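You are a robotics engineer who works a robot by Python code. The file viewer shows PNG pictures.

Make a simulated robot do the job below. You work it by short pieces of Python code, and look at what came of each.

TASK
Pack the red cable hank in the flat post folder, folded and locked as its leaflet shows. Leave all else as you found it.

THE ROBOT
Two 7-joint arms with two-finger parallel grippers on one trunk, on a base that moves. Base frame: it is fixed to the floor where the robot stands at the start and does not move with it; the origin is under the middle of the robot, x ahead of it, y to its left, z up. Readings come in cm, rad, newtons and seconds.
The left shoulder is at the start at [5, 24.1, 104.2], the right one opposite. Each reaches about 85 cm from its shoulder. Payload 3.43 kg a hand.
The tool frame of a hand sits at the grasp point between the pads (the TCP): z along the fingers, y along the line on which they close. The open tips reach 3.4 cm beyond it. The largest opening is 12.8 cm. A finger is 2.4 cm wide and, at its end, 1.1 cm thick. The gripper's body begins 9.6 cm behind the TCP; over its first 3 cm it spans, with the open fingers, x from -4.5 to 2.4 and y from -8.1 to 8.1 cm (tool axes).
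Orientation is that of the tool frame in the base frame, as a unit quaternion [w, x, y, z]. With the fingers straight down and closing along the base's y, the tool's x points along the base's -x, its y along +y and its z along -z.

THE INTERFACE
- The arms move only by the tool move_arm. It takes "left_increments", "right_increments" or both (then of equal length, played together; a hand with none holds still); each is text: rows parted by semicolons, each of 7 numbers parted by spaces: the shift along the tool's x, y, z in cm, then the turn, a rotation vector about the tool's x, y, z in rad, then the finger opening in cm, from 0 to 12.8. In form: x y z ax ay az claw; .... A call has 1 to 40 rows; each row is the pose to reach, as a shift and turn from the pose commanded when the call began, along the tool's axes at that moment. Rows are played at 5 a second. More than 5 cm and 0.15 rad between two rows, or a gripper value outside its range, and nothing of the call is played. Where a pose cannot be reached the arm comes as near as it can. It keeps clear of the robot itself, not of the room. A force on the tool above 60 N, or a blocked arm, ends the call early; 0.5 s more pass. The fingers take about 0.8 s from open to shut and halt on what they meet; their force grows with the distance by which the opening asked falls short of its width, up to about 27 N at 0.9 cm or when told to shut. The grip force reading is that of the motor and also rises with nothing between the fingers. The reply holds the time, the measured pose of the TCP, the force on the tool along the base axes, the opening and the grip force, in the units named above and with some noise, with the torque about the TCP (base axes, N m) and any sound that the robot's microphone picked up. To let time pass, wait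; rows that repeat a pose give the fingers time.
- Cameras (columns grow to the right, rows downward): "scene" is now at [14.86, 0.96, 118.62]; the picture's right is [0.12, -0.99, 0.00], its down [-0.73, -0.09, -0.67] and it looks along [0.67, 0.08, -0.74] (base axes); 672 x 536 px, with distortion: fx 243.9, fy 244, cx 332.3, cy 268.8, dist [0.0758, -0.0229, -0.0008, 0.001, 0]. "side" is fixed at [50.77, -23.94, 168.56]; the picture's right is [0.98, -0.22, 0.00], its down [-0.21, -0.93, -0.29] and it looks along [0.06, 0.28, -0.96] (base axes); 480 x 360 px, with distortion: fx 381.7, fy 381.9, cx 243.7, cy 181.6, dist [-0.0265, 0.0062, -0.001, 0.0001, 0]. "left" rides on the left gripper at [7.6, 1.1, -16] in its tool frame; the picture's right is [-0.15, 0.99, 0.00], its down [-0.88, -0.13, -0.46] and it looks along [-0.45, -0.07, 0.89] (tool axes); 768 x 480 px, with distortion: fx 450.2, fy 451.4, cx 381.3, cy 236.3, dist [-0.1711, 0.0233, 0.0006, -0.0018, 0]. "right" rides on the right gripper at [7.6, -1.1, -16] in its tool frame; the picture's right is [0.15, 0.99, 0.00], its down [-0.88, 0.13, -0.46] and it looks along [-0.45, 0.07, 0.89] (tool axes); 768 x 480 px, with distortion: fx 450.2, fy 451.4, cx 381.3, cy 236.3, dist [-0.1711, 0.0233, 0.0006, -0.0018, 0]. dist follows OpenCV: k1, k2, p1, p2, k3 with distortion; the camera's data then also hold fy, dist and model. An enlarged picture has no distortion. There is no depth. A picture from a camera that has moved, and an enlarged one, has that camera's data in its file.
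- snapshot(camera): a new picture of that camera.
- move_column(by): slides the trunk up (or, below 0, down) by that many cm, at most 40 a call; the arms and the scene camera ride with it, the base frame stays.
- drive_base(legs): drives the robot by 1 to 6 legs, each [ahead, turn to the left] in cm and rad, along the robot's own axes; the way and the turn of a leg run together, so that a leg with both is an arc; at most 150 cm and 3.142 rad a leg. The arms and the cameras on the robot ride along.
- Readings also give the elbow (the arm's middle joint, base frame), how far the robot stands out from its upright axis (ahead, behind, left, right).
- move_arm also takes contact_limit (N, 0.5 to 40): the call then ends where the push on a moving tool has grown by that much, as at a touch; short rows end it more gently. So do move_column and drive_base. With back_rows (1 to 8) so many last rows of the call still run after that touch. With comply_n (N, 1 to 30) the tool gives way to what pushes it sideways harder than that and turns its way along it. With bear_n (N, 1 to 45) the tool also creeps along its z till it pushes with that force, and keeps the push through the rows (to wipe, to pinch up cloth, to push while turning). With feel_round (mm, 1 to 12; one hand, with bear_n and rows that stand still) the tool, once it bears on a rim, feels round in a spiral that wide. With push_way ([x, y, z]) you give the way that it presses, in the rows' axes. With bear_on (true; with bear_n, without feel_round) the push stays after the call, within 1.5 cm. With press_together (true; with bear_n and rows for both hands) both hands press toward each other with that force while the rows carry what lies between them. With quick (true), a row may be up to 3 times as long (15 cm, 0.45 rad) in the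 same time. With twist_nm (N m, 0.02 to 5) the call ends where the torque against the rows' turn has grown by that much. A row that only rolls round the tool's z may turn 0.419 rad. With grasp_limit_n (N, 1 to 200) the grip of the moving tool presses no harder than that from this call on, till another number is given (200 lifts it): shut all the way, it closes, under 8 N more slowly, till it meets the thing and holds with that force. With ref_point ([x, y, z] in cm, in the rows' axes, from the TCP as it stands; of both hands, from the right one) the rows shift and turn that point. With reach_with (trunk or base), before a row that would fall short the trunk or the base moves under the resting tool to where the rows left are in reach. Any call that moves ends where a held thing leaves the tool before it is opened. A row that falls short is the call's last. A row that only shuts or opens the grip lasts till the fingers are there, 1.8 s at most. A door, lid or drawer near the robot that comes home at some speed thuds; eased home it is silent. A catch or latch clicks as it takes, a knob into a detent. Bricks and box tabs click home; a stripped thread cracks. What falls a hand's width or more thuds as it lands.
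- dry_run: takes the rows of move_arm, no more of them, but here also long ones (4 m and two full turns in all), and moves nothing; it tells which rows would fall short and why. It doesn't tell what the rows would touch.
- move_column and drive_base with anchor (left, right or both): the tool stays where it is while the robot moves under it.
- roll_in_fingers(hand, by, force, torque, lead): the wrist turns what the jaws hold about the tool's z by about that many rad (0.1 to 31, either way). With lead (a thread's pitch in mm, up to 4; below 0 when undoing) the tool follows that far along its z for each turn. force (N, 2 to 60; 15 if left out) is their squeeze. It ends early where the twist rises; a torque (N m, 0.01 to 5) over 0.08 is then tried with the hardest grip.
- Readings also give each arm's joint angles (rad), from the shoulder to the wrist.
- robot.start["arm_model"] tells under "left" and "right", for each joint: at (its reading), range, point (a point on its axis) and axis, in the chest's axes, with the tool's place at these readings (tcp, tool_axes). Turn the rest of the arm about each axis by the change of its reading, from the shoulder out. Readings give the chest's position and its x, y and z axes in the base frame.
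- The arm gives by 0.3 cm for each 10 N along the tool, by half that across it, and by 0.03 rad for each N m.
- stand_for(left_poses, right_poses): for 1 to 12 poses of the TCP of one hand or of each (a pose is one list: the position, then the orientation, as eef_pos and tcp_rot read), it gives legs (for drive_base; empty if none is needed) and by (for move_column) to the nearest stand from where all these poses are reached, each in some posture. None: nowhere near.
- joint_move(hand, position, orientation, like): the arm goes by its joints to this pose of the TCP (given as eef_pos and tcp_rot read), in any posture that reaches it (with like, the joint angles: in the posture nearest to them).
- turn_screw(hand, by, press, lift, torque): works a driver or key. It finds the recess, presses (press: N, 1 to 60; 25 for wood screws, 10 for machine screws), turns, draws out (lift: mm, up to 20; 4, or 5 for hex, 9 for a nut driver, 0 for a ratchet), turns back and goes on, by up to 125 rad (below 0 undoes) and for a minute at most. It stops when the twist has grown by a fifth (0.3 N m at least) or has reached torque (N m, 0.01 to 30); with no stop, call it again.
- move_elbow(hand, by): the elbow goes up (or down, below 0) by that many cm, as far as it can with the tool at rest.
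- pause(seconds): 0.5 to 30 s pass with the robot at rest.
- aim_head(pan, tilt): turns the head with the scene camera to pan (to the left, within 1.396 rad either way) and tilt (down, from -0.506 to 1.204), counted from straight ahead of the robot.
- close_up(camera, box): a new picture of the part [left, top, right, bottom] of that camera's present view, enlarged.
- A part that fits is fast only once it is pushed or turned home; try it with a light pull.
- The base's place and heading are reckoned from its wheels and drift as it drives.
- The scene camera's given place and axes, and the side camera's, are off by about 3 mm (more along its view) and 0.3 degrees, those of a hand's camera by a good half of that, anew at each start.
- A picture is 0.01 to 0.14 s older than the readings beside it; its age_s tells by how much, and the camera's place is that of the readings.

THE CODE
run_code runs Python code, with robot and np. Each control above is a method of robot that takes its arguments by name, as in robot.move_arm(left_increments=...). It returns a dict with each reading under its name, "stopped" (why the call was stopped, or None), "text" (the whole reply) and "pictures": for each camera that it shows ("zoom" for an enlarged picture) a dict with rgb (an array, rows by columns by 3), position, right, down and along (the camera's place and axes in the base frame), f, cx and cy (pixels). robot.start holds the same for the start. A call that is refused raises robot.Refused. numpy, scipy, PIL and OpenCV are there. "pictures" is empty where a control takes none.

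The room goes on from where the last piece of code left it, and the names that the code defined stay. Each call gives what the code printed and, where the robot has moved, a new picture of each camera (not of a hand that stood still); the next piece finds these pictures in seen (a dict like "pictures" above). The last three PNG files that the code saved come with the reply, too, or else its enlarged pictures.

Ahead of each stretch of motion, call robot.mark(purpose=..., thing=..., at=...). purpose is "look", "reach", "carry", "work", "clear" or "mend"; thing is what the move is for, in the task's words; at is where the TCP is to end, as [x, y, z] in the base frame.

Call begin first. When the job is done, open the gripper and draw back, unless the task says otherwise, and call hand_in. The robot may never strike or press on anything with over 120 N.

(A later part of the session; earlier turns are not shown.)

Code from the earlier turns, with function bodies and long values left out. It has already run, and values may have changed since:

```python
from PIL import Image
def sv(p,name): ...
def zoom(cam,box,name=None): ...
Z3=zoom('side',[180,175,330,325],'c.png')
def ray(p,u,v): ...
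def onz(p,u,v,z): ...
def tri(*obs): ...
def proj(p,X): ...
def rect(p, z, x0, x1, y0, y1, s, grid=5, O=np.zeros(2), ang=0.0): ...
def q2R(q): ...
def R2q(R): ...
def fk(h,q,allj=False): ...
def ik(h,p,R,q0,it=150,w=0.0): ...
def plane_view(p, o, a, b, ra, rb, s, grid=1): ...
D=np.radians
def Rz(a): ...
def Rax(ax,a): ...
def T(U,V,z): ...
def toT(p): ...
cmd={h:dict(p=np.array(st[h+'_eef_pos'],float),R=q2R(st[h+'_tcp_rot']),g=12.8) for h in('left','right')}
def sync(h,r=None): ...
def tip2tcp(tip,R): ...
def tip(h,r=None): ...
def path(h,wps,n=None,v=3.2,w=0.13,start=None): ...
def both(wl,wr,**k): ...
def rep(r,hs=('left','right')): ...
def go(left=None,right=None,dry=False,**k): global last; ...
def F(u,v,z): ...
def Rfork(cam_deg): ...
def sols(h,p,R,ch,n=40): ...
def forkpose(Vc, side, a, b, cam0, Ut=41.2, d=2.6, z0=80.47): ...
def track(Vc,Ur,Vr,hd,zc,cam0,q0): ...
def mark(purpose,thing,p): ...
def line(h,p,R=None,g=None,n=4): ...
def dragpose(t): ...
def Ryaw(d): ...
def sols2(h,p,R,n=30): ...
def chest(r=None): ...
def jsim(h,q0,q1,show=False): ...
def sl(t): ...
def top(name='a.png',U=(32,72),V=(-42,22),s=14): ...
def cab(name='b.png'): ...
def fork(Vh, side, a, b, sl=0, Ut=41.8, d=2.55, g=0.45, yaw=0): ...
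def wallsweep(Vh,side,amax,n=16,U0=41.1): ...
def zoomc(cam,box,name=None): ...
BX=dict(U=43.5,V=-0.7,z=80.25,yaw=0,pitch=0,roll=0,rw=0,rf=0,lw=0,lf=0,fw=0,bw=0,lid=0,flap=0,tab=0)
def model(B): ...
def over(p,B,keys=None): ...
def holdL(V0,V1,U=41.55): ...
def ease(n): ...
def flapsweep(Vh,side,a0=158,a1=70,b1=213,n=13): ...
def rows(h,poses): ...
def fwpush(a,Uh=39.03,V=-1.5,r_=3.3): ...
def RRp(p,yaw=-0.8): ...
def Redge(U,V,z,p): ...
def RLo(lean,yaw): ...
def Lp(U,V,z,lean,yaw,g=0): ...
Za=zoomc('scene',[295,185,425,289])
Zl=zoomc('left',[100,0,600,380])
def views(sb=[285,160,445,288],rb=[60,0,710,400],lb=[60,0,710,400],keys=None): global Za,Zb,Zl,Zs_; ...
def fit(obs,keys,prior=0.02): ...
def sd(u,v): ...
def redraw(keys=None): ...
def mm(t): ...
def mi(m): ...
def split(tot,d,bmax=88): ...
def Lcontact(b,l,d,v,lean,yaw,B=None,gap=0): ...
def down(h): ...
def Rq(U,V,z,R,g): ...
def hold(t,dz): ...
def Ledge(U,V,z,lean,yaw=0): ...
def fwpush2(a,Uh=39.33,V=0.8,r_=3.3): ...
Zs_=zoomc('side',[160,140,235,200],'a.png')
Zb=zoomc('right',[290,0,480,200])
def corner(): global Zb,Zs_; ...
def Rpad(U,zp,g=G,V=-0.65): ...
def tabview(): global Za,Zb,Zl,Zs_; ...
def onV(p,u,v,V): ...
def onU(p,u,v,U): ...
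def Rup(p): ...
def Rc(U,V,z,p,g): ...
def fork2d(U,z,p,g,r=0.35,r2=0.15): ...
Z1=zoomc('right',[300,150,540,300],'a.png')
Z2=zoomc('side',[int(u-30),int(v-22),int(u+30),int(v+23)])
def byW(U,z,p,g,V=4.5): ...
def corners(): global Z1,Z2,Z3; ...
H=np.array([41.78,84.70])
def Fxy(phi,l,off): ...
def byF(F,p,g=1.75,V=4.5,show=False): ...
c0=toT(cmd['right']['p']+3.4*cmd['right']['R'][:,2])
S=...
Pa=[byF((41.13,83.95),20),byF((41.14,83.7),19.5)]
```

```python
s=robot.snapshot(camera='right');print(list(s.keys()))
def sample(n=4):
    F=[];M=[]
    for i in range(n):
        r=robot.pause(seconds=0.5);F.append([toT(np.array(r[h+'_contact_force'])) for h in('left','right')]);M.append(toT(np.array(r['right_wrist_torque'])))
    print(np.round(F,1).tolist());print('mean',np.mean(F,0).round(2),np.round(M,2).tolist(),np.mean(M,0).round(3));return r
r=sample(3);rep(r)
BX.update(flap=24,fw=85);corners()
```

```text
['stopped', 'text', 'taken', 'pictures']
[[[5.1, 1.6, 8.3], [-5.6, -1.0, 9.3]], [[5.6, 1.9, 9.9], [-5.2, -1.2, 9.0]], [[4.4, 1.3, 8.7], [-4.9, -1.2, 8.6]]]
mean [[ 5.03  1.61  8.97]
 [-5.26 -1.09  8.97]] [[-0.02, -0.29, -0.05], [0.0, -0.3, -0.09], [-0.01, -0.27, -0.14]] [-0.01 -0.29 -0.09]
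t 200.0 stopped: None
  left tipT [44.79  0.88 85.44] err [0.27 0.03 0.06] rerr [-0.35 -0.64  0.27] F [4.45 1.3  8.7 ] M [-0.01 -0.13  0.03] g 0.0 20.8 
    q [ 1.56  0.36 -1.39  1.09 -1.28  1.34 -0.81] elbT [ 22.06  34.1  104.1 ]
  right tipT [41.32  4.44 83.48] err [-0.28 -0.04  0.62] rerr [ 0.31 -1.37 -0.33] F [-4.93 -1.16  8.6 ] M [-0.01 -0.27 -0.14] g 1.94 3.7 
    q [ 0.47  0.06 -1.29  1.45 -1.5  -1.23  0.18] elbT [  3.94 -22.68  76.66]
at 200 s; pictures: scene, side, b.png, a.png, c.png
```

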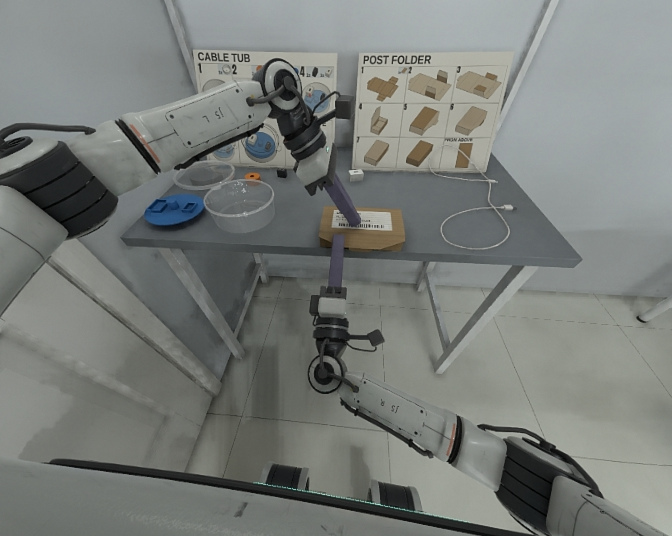

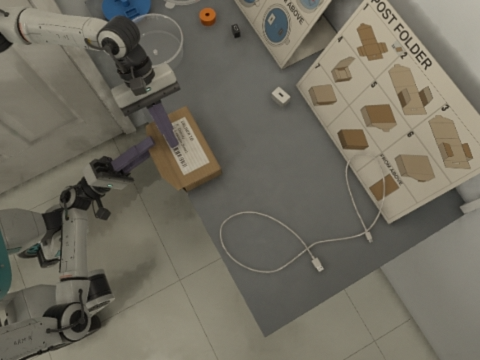

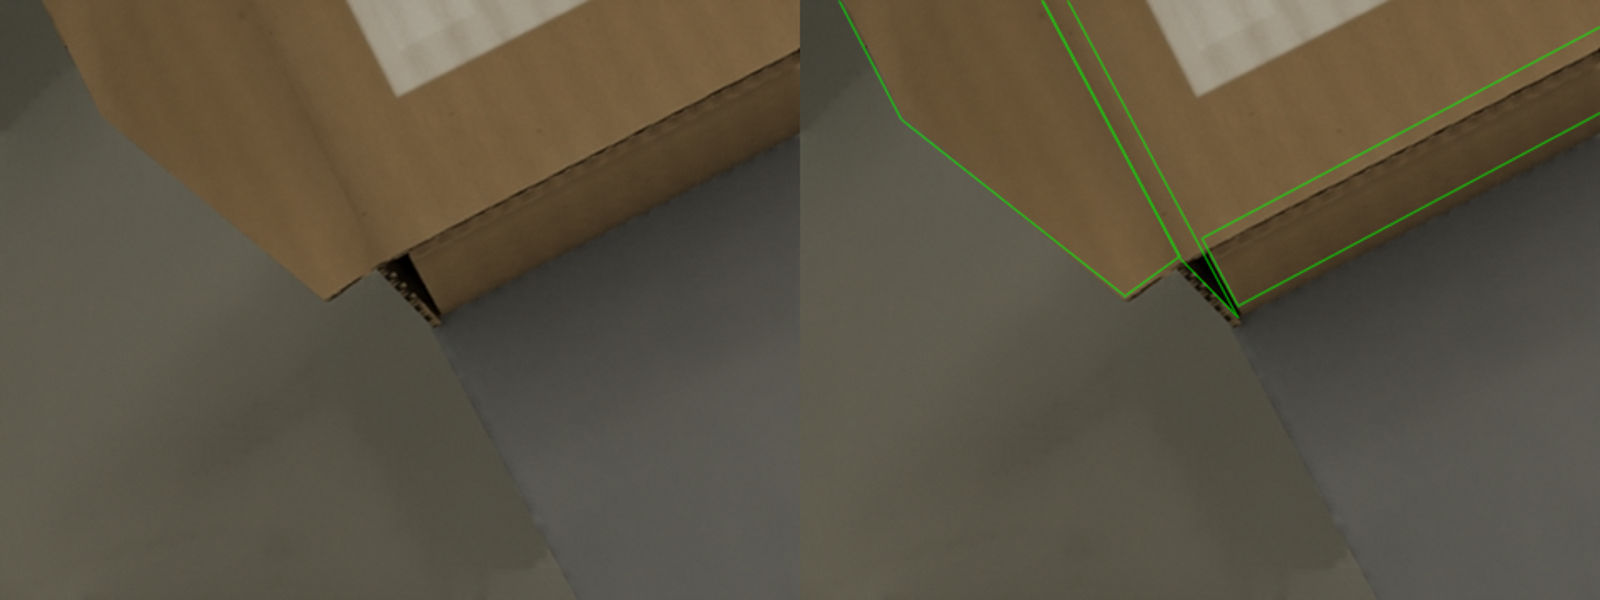

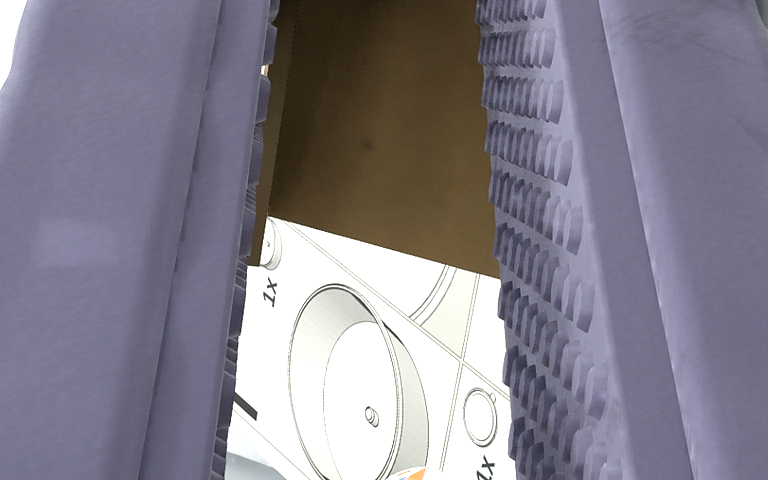

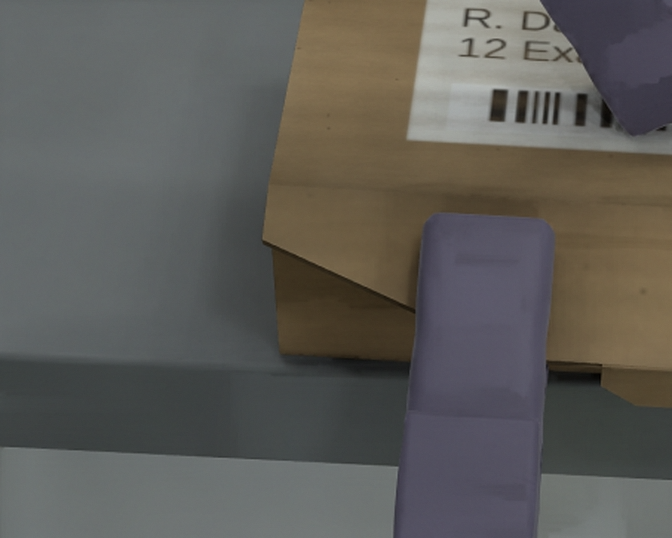

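```python
S=[((40.85,83.8),19,4.5),(Fxy(33,1.65,-0.05),17,4.45),(Fxy(36,2.0,0.0),14,4.35),(Fxy(41,2.2,0.03),11,4.25),(Fxy(46,2.3,0.05),8,4.15),(Fxy(49,2.35,0.05),6,4.1),(Fxy(50,2.35,0.05),5,4.05)]
P=[byF(F,p,V=V,show=True) for F,p,V in S];P+=[P[-1]]*2
mark('work','lid flap of the post folder',P[-1][0])
r=go(right=P);print(toT(np.array(r.get('right_mean force',[0,0,0]))))
BX.update(flap=45);tabview()
```

```text
F [40.85 83.8 ] p 19 C [41.33 82.88] Wout [41.52 81.23] Wpad [41.52 81.86]
F [40.42 83.76] p 17 C [40.87 82.82] Wout [41.01 81.17] Wpad [41.02 81.8 ]
F [40.16 83.52] p 14 C [40.56 82.57] Wout [40.61 80.9 ] Wpad [40.66 81.54]
F [40.1  83.28] p 11 C [40.44 82.3 ] Wout [40.41 80.64] Wpad [40.49 81.27]
F [40.15 83.08] p 8 C [40.44 82.09] Wout [40.32 80.43] Wpad [40.43 81.05]
F [40.2  82.96] p 6 C [40.46 81.96] Wout [40.28 80.3 ] Wpad [40.41 80.92]
F [40.23 82.93] p 5 C [40.47 81.92] Wout [40.26 80.27] Wpad [40.41 80.89]
t 202.2 stopped: stopped in row 8 (right hand): the held thing left the tool; the commanded pose is now the measured one
  left tipT [44.59  0.9  85.49] err [0.11 0.04 0.11] rerr [-0.44 -0.19 -0.02] F [0.69 0.21 7.9 ] M [-0.07 -0.06  0.03] g 0.0 21.2 
    q [ 1.56  0.36 -1.39  1.09 -1.28  1.35 -0.81] elbT [ 22.06  34.1  104.1 ]
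  right tipT [40.18  4.18 82.23] err [0. 0. 0.] rerr [0. 0. 0.] F [-3.35 -0.06  1.5 ] M [ 0.02 -0.03 -0.06] g 1.78 0.5 
    q [ 0.39  0.09 -1.2   1.71 -1.2  -1.19 -0.17] elbT [  1.93 -23.14  75.74]
  | right joints allow a turn about the tool's z of: [1.745, -3.84]
  | stopped in row 8 (right hand): the held thing left the tool; the commanded pose is now the measured one
[0. 0. 0.]
at 203 s; pictures: scene, right, side, a.png, b.png, c.png
```

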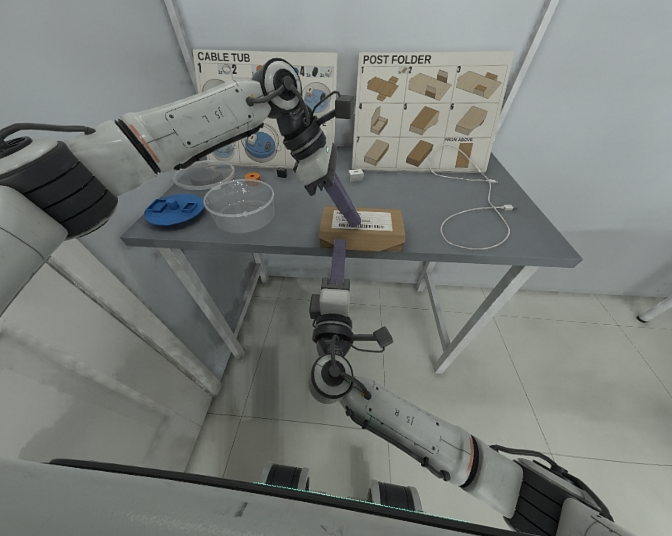

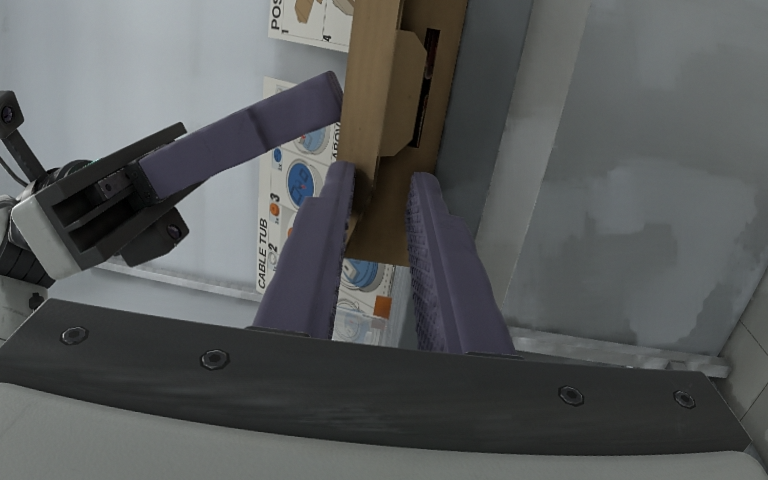

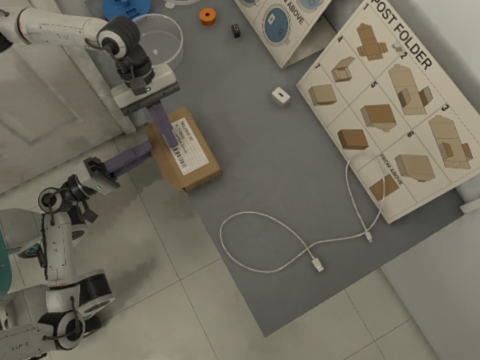

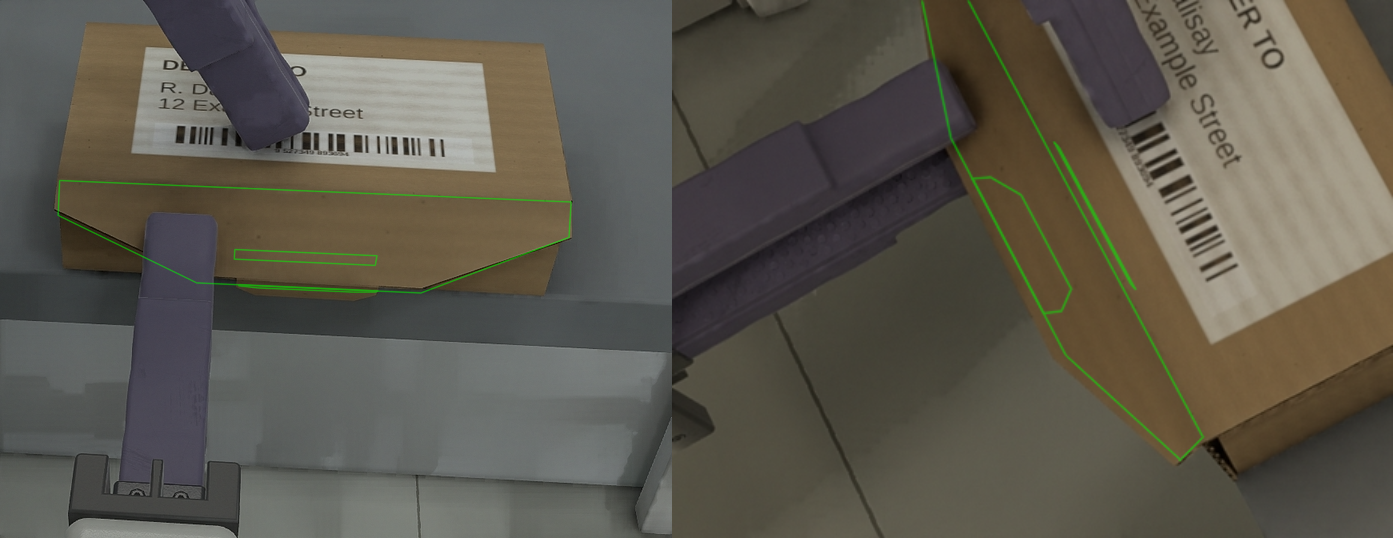

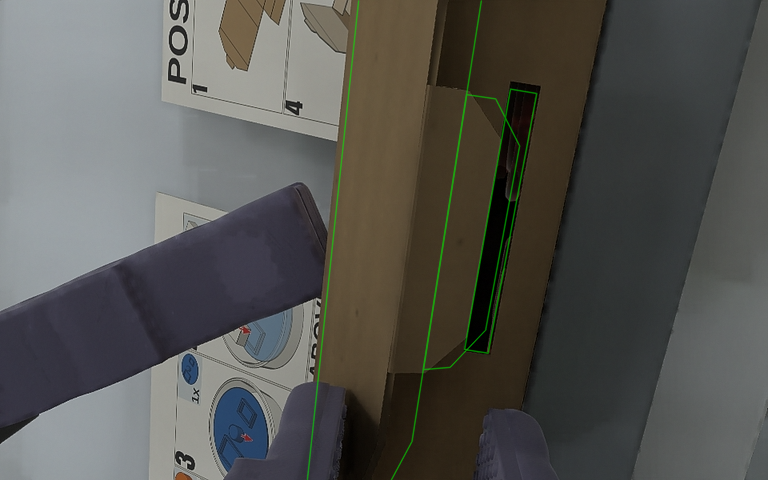

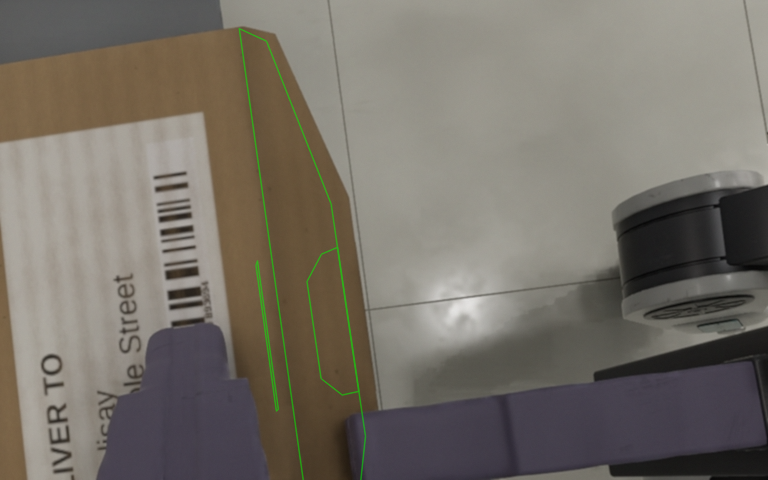

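```python
for nm,a,b in [('tipL',(257,297),(466,338)),('tipR',(357,301),(503,140)),('crL',(237,280),(389,373)),('crR',(379,286),(428,86))]:
    X,e=tri((Za,*a),(Zb,*b));print(nm,toT(X),e)
for uv in [(511,81),(540,86),(465,348),(490,352)]: print(onU(Zb,*uv,41.9))
c0=toT(tip('right'));zz=toT(cmd['right']['R'][:,2]);pp=np.degrees(np.arcsin(zz[2]));print(c0,pp,zz,fork2d(c0[0],c0[2],pp,1.78))
BX.update(flap=34,U=46.8);corners()
```

```text
tipL [39.49  1.15 81.55] [0.01, 0.01]
tipR [39.57 -2.46 81.51] [0.0, 0.0]
crL [38.89  1.93 82.89] [0.01, 0.01]
crR [38.92 -3.1  82.91] [0.04, 0.04]
[41.9  -3.4  81.57]
[41.9  -3.39 80.99]
[41.9   1.98 81.55]
[41.9   1.97 80.99]
[40.18  4.18 82.23] 5.642463858834633 [ 1.  -0.   0.1] {'Wout': array([39.99, 80.57]), 'Wpad': array([40.13, 81.18]), 'Fpad': array([39.93, 83.25]), 'Fout': array([39.67, 83.83])}
at 204 s; pictures: b.png, a.png, c.png
```

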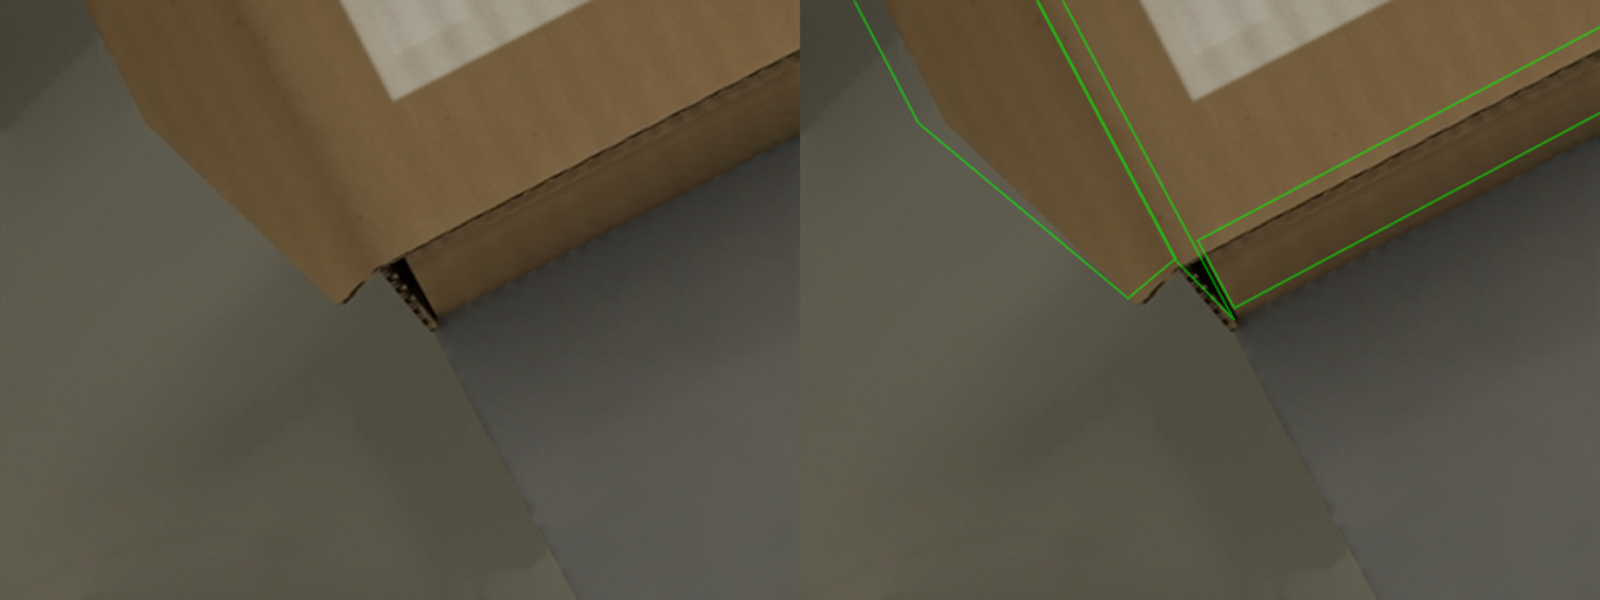

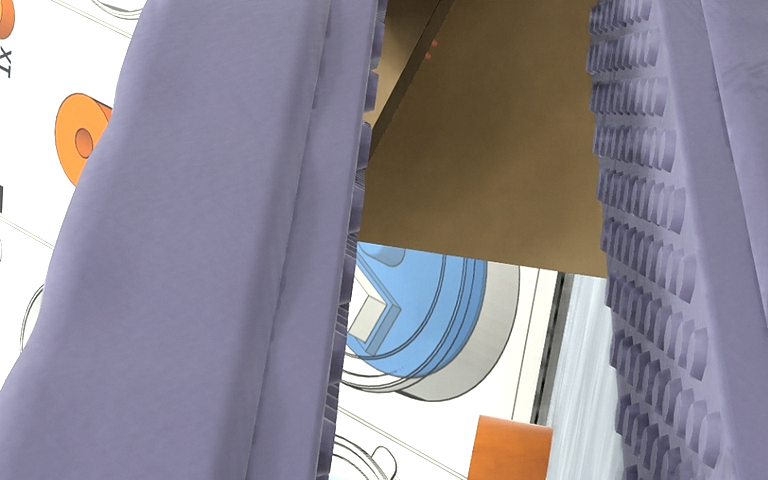

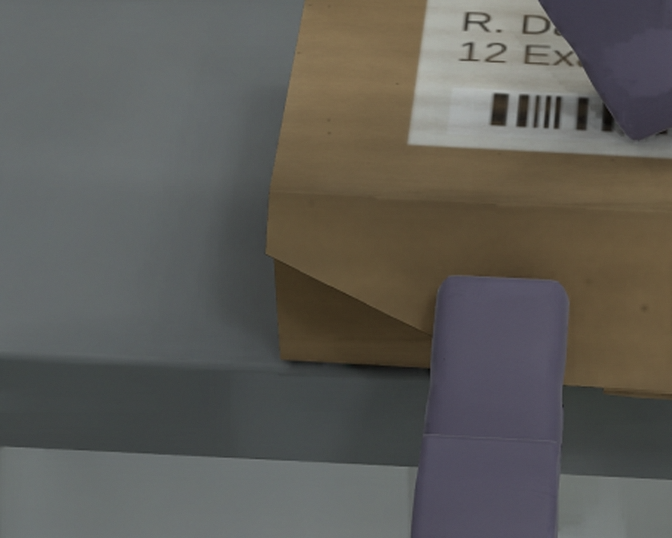

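```python
BX.update(flap=40);tabview()
```

```text
at 204 s; pictures: a.png, b.png, c.png
```

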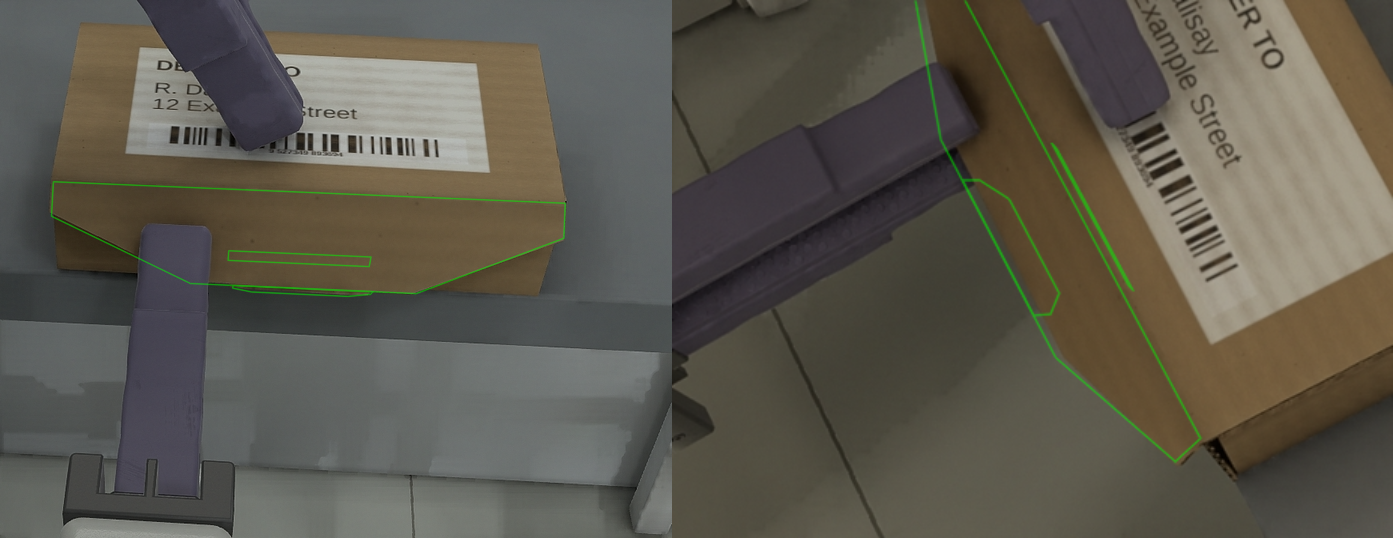

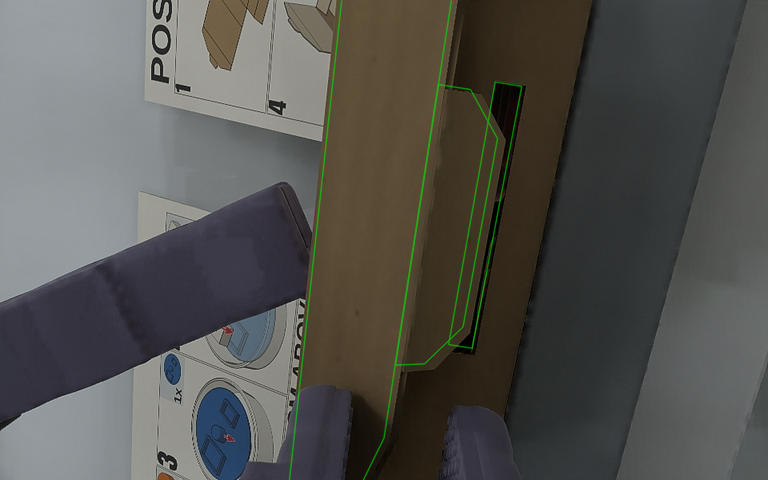

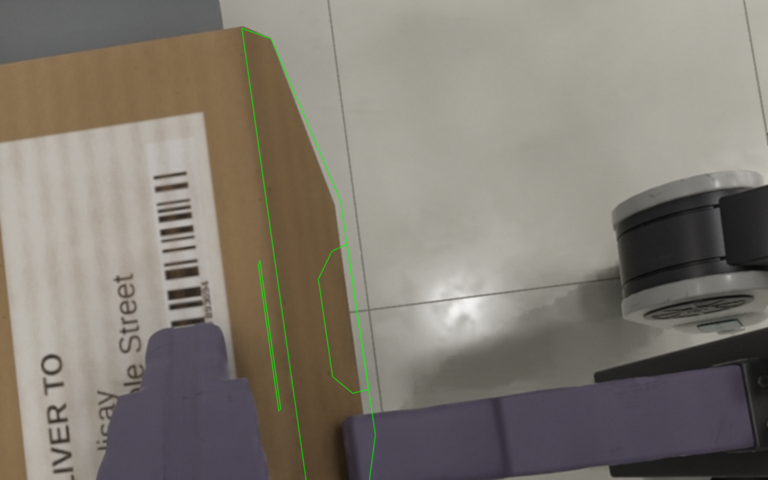

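```python
r=robot.pause(seconds=0.5);last=r;rep(r);print(cmd['right'])
c0=toT(tip('right'));zz=toT(q2R(r['right_tcp_rot'])[:,2]);pp=np.degrees(np.arcsin(zz[2]));print(c0,pp,fork2d(c0[0],c0[2],pp,r['right_gripper_width']))
```

```text
t 204.2 stopped: None
  left tipT [44.59  0.89 85.48] err [0.1  0.03 0.1 ] rerr [-0.44 -0.19 -0.02] F [2.22 1.53 8.8 ] M [-0.03 -0.06 -0.02] g 0.0 20.7 
    q [ 1.56  0.36 -1.39  1.09 -1.28  1.35 -0.81] elbT [ 22.06  34.1  104.1 ]
  right tipT [40.22  4.17 82.24] err [ 0.04 -0.01  0.01] rerr [-0.23  0.03 -0.01] F [-0.8   0.13  3.8 ] M [-0.02 -0.11 -0.03] g 1.94 1.8 
    q [ 0.39  0.09 -1.2   1.71 -1.2  -1.19 -0.17] elbT [  1.97 -23.35  75.49]
{'p': array([34.12, 14.4 , 81.9 ]), 'R': array([[ 0.28,  0.09,  0.95],
       [-0.96,  0.03,  0.28],
       [-0.  , -1.  ,  0.1 ]]), 'g': 1.75}
[40.22  4.17 82.24] 5.609811544467193 {'Wout': array([40.04, 80.5 ]), 'Wpad': array([40.18, 81.11]), 'Fpad': array([39.96, 83.34]), 'Fout': array([39.7 , 83.92])}
at 204 s; pictures: scene, right, side
```

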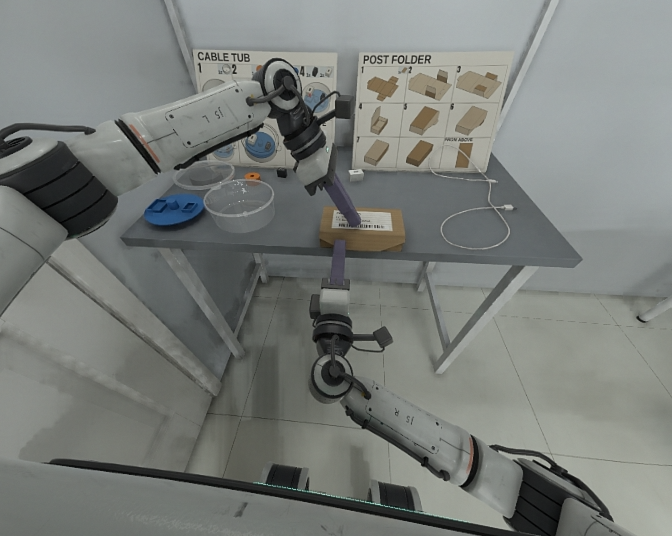

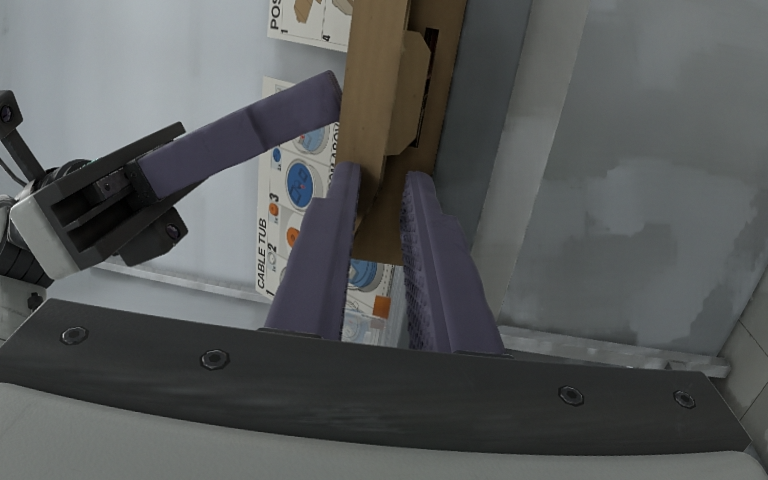

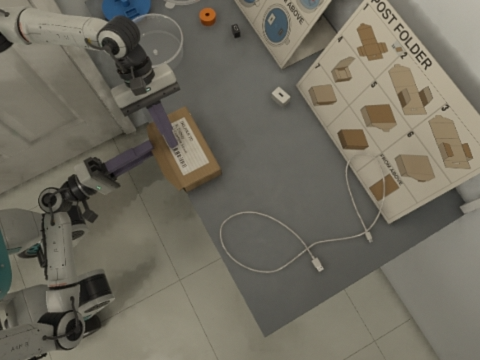

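```python
H=np.array([41.75,84.72])
S=[(Fxy(46,2.27,0.12),5,4.15),(Fxy(50,2.3,0.08),4.3,4.12),(Fxy(54,2.33,0.06),3.6,4.1),(Fxy(57,2.35,0.05),3.2,4.1),(Fxy(58.5,2.35,0.05),3,4.1)]
P=[byF(F,p,V=V) for F,p,V in S];P+=[P[-1]]*2
mark('work','lid flap of the post folder',P[-1][0])
def mf(r,h='right'): print('mean F',toT(np.array(r.get(h+'_mean force',[0,0,0]))))
def fk(r):
    c0=toT(tip('right',r));zz=toT(q2R(r['right_tcp_rot'])[:,2]);pp=np.degrees(np.arcsin(zz[2]));print(round(pp,1),fork2d(c0[0],c0[2],pp,r['right_gripper_width']))
r=go(right=P);mf(r);fk(r)
BX.update(flap=57,fw=87);tabview()
```

```text
t 205.9 stopped: None
  left tipT [44.59  0.88 85.49] err [0.1  0.02 0.11] rerr [-0.44 -0.19 -0.02] F [2.33 1.19 8.1 ] M [-0.01 -0.09  0.03] g 0.0 21.2 
    q [ 1.56  0.36 -1.39  1.09 -1.28  1.35 -0.81] elbT [ 22.06  34.1  104.1 ]
  right tipT [40.71  4.17 81.81] err [0.03 0.07 0.08] rerr [-0.26 -0.03 -0.02] F [-1.88  1.39  2.  ] M [-0.03 -0.14  0.04] g 1.7 1.0 
    q [ 0.39  0.08 -1.18  1.72 -1.14 -1.19 -0.22] elbT [  1.58 -23.18  75.9 ]
  | right joints allow a turn about the tool's z of: [1.396, -3.84]
mean F [-2.36  0.65  2.92]
3.0 {'Wout': array([40.45, 80.19]), 'Wpad': array([40.62, 80.8 ]), 'Fpad': array([40.51, 82.8 ]), 'Fout': array([40.28, 83.39])}
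at 206 s; pictures: scene, right, side, a.png, b.png, c.png
```

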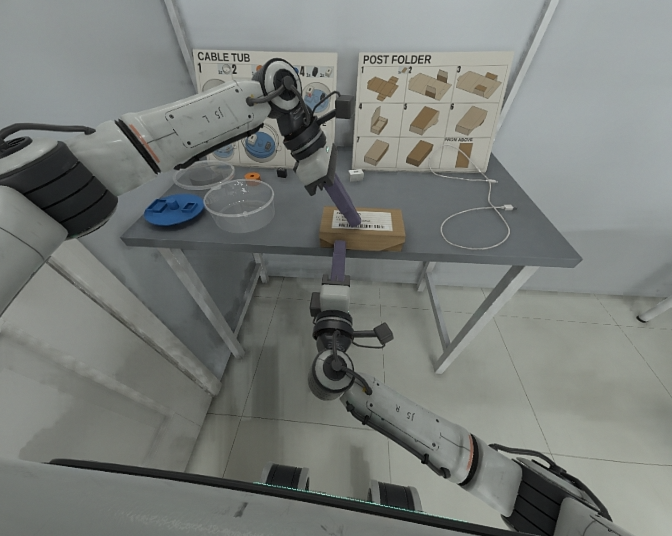

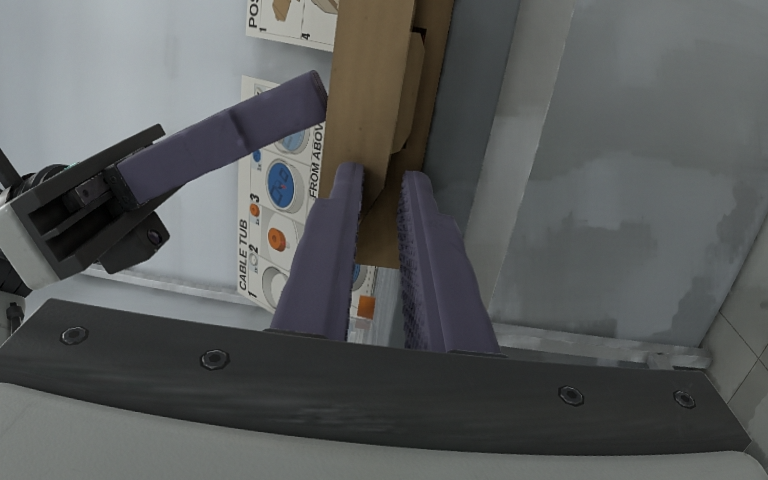

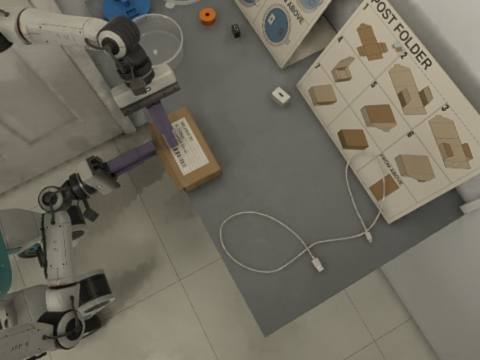

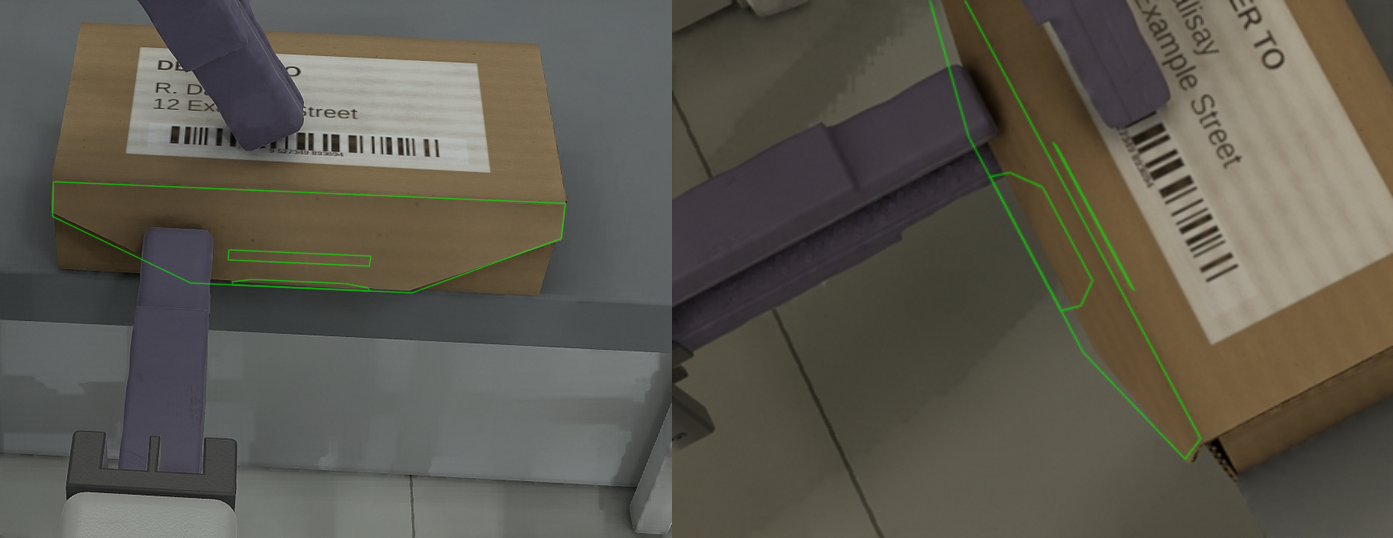

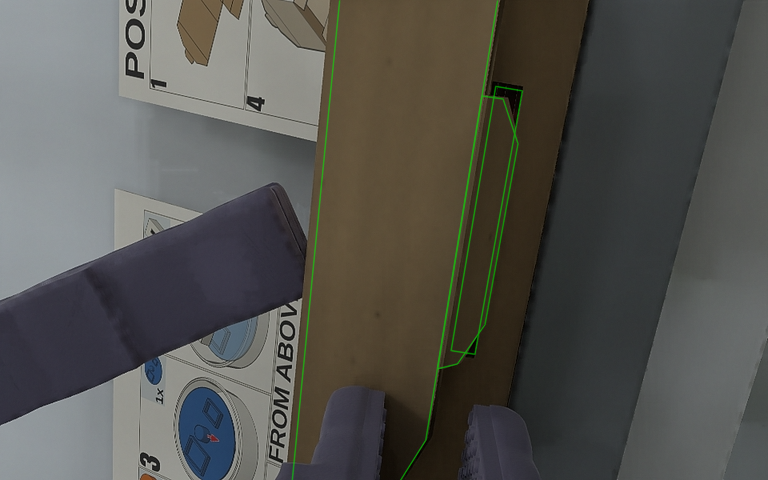

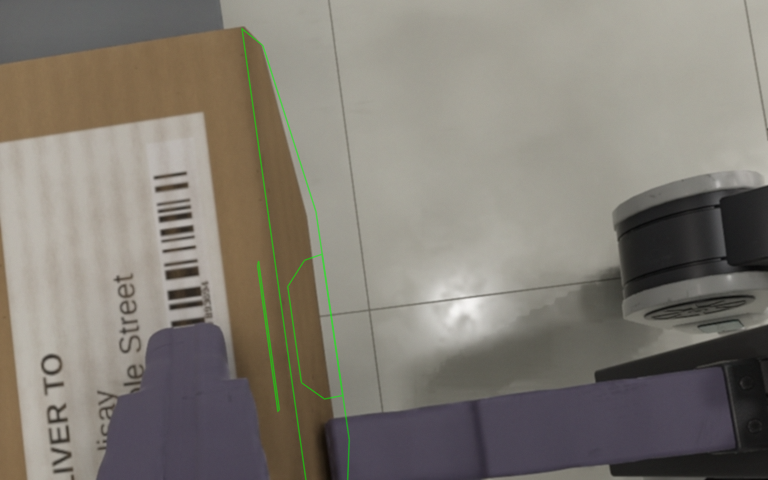

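```python
def slotview(gain=2.2):
    global Z1,Z2,Z3
    p=robot.snapshot(camera='right')['pictures']['right'];out=[];Zs=[]
    for V in(-2.9,1.6):
        u,v=proj(p,T(41.6,V,81.2))[0];v=max(v,30)
        Z=zoomc('right',[int(u-48),int(v-30),int(u+48),int(v+30)]);Zs.append(Z);out.append(np.clip(Z['rgb']*gain,0,255).astype(np.uint8))
    Z1,Z2=Zs
    Image.fromarray(out[0]).save('a.png');Image.fromarray(out[1]).save('b.png')
    u,v=proj(p,T(41.6,-0.6,81.8))[0];v=max(v,90)
    Z3=zoomc('right',[int(u-144),int(v-90),int(u+144),int(v+90)]);Image.fromarray(np.clip(Z3['rgb']*gain*0.85,0,255).astype(np.uint8)).save('c.png')
slotview();print(toT(Z1['position']))
```

```text
[21.31 -3.52 82.04]
at 206 s; pictures: a.png, b.png, c.png
```

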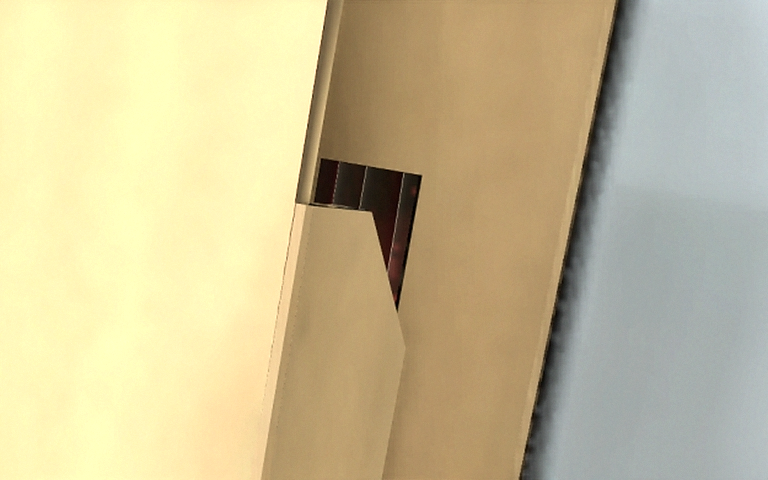

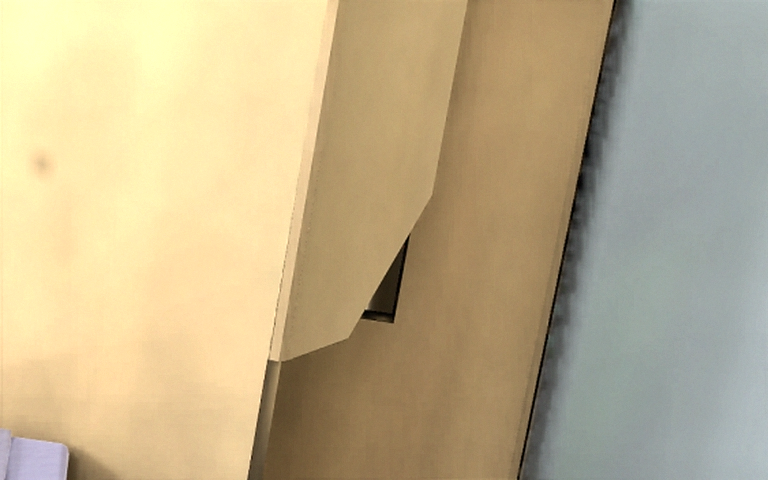

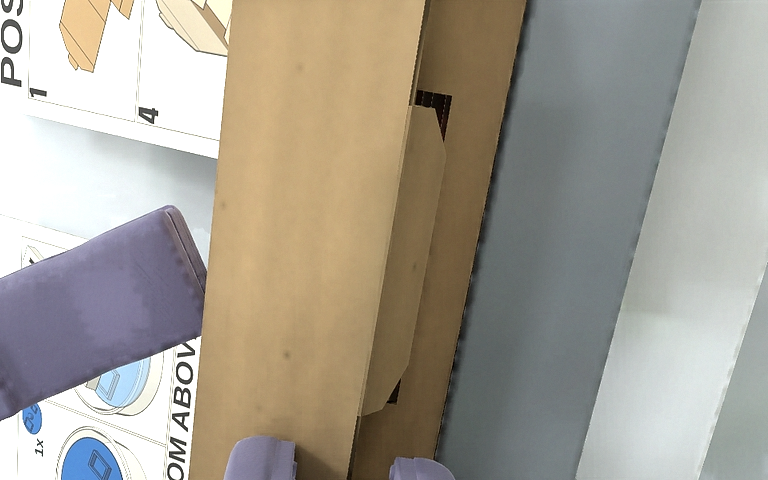

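```python
print('slot',onU(Z1,321,157,41.93),onU(Z1,422,175,41.95))
print('tab crease',onU(Z1,307,205,40.1),'shoulder',onU(Z1,372,211,40.7),'tip',onU(Z1,406,347,41.4))
print('L crease',onU(Z2,281,361,40.1),'shoulder',onU(Z2,349,338,40.7),'tip',onU(Z2,433,196,41.4))
print('lower pad',onU(Zb,473,410,40.75),'upper pad',onU(Zb,385,395,40.65))
print('flap edge from left cam',toT(onz(Zl,306,215,81.8)) , toT(onz(Zl,331,418,81.8)))
print('flap edge from side',toT(onz(Zs_,(1088-672)*480/721,345*360/538,81.8)))
```

```text
slot [41.93 -3.34 81.64] [41.95 -3.33 81.03]
tab crease [40.1  -3.11 81.71] shoulder [40.7  -3.12 81.33] tip [41.4  -2.43 80.97]
L crease [40.1   1.93 81.7 ] shoulder [40.7   1.91 81.33] tip [41.4   1.2  80.97]
lower pad [40.75  2.91 80.92] upper pad [40.65  2.86 82.81]
flap edge from left cam [40.18 -4.54 81.8 ] [40.29  2.6  81.8 ]
flap edge from side [40.05 -4.56 81.8 ]
at 206 s; pictures: none, as the robot has not moved
```

```python
S=[(Fxy(58.5,2.33,0.05),3,3.85),(Fxy(58.5,2.3,0.05),3,3.35),(Fxy(58.5,2.25,0.05),3,2.75),(Fxy(58.5,2.12,0.04),3,2.15),(Fxy(58.5,1.95,0.02),3,1.65),(Fxy(58.5,1.82,0.0),3,1.3),(Fxy(58.5,1.76,0.0),3,1.15)]
P=[byF(F,p,V=V) for F,p,V in S];P+=[P[-1]]*2
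mark('work','tab of the post folder',P[-1][0])
r=go(right=P);mf(r);fk(r)
slotview(1.8)
```

```text
t 207.8 stopped: None
  left tipT [44.58  0.67 85.36] err [ 0.08 -0.18 -0.03] rerr [-0.56 -0.42  0.04] F [ 3.57 -0.63  9.7 ] M [-0.1  -0.1   0.02] g 0.0 20.9 
    q [ 1.56  0.36 -1.39  1.09 -1.28  1.34 -0.81] elbT [ 22.06  34.1  104.1 ]
  right tipT [40.97  1.25 82.14] err [-0.06  0.08 -0.06] rerr [-0.14  0.07  0.34] F [-2.51  2.09  0.5 ] M [-0.03 -0.05  0.02] g 1.7 0.9 
    q [ 0.38  0.16 -1.15  1.8  -1.1  -1.15 -0.23] elbT [  1.37 -25.7   75.78]
  | right joints allow a turn about the tool's z of: [1.745, -4.014]
mean F [-3.58  2.15  0.05]
2.9 {'Wout': array([40.7 , 80.53]), 'Wpad': array([40.87, 81.14]), 'Fpad': array([40.77, 83.14]), 'Fout': array([40.54, 83.72])}
at 208 s; pictures: scene, right, side, a.png, b.png, c.png
```

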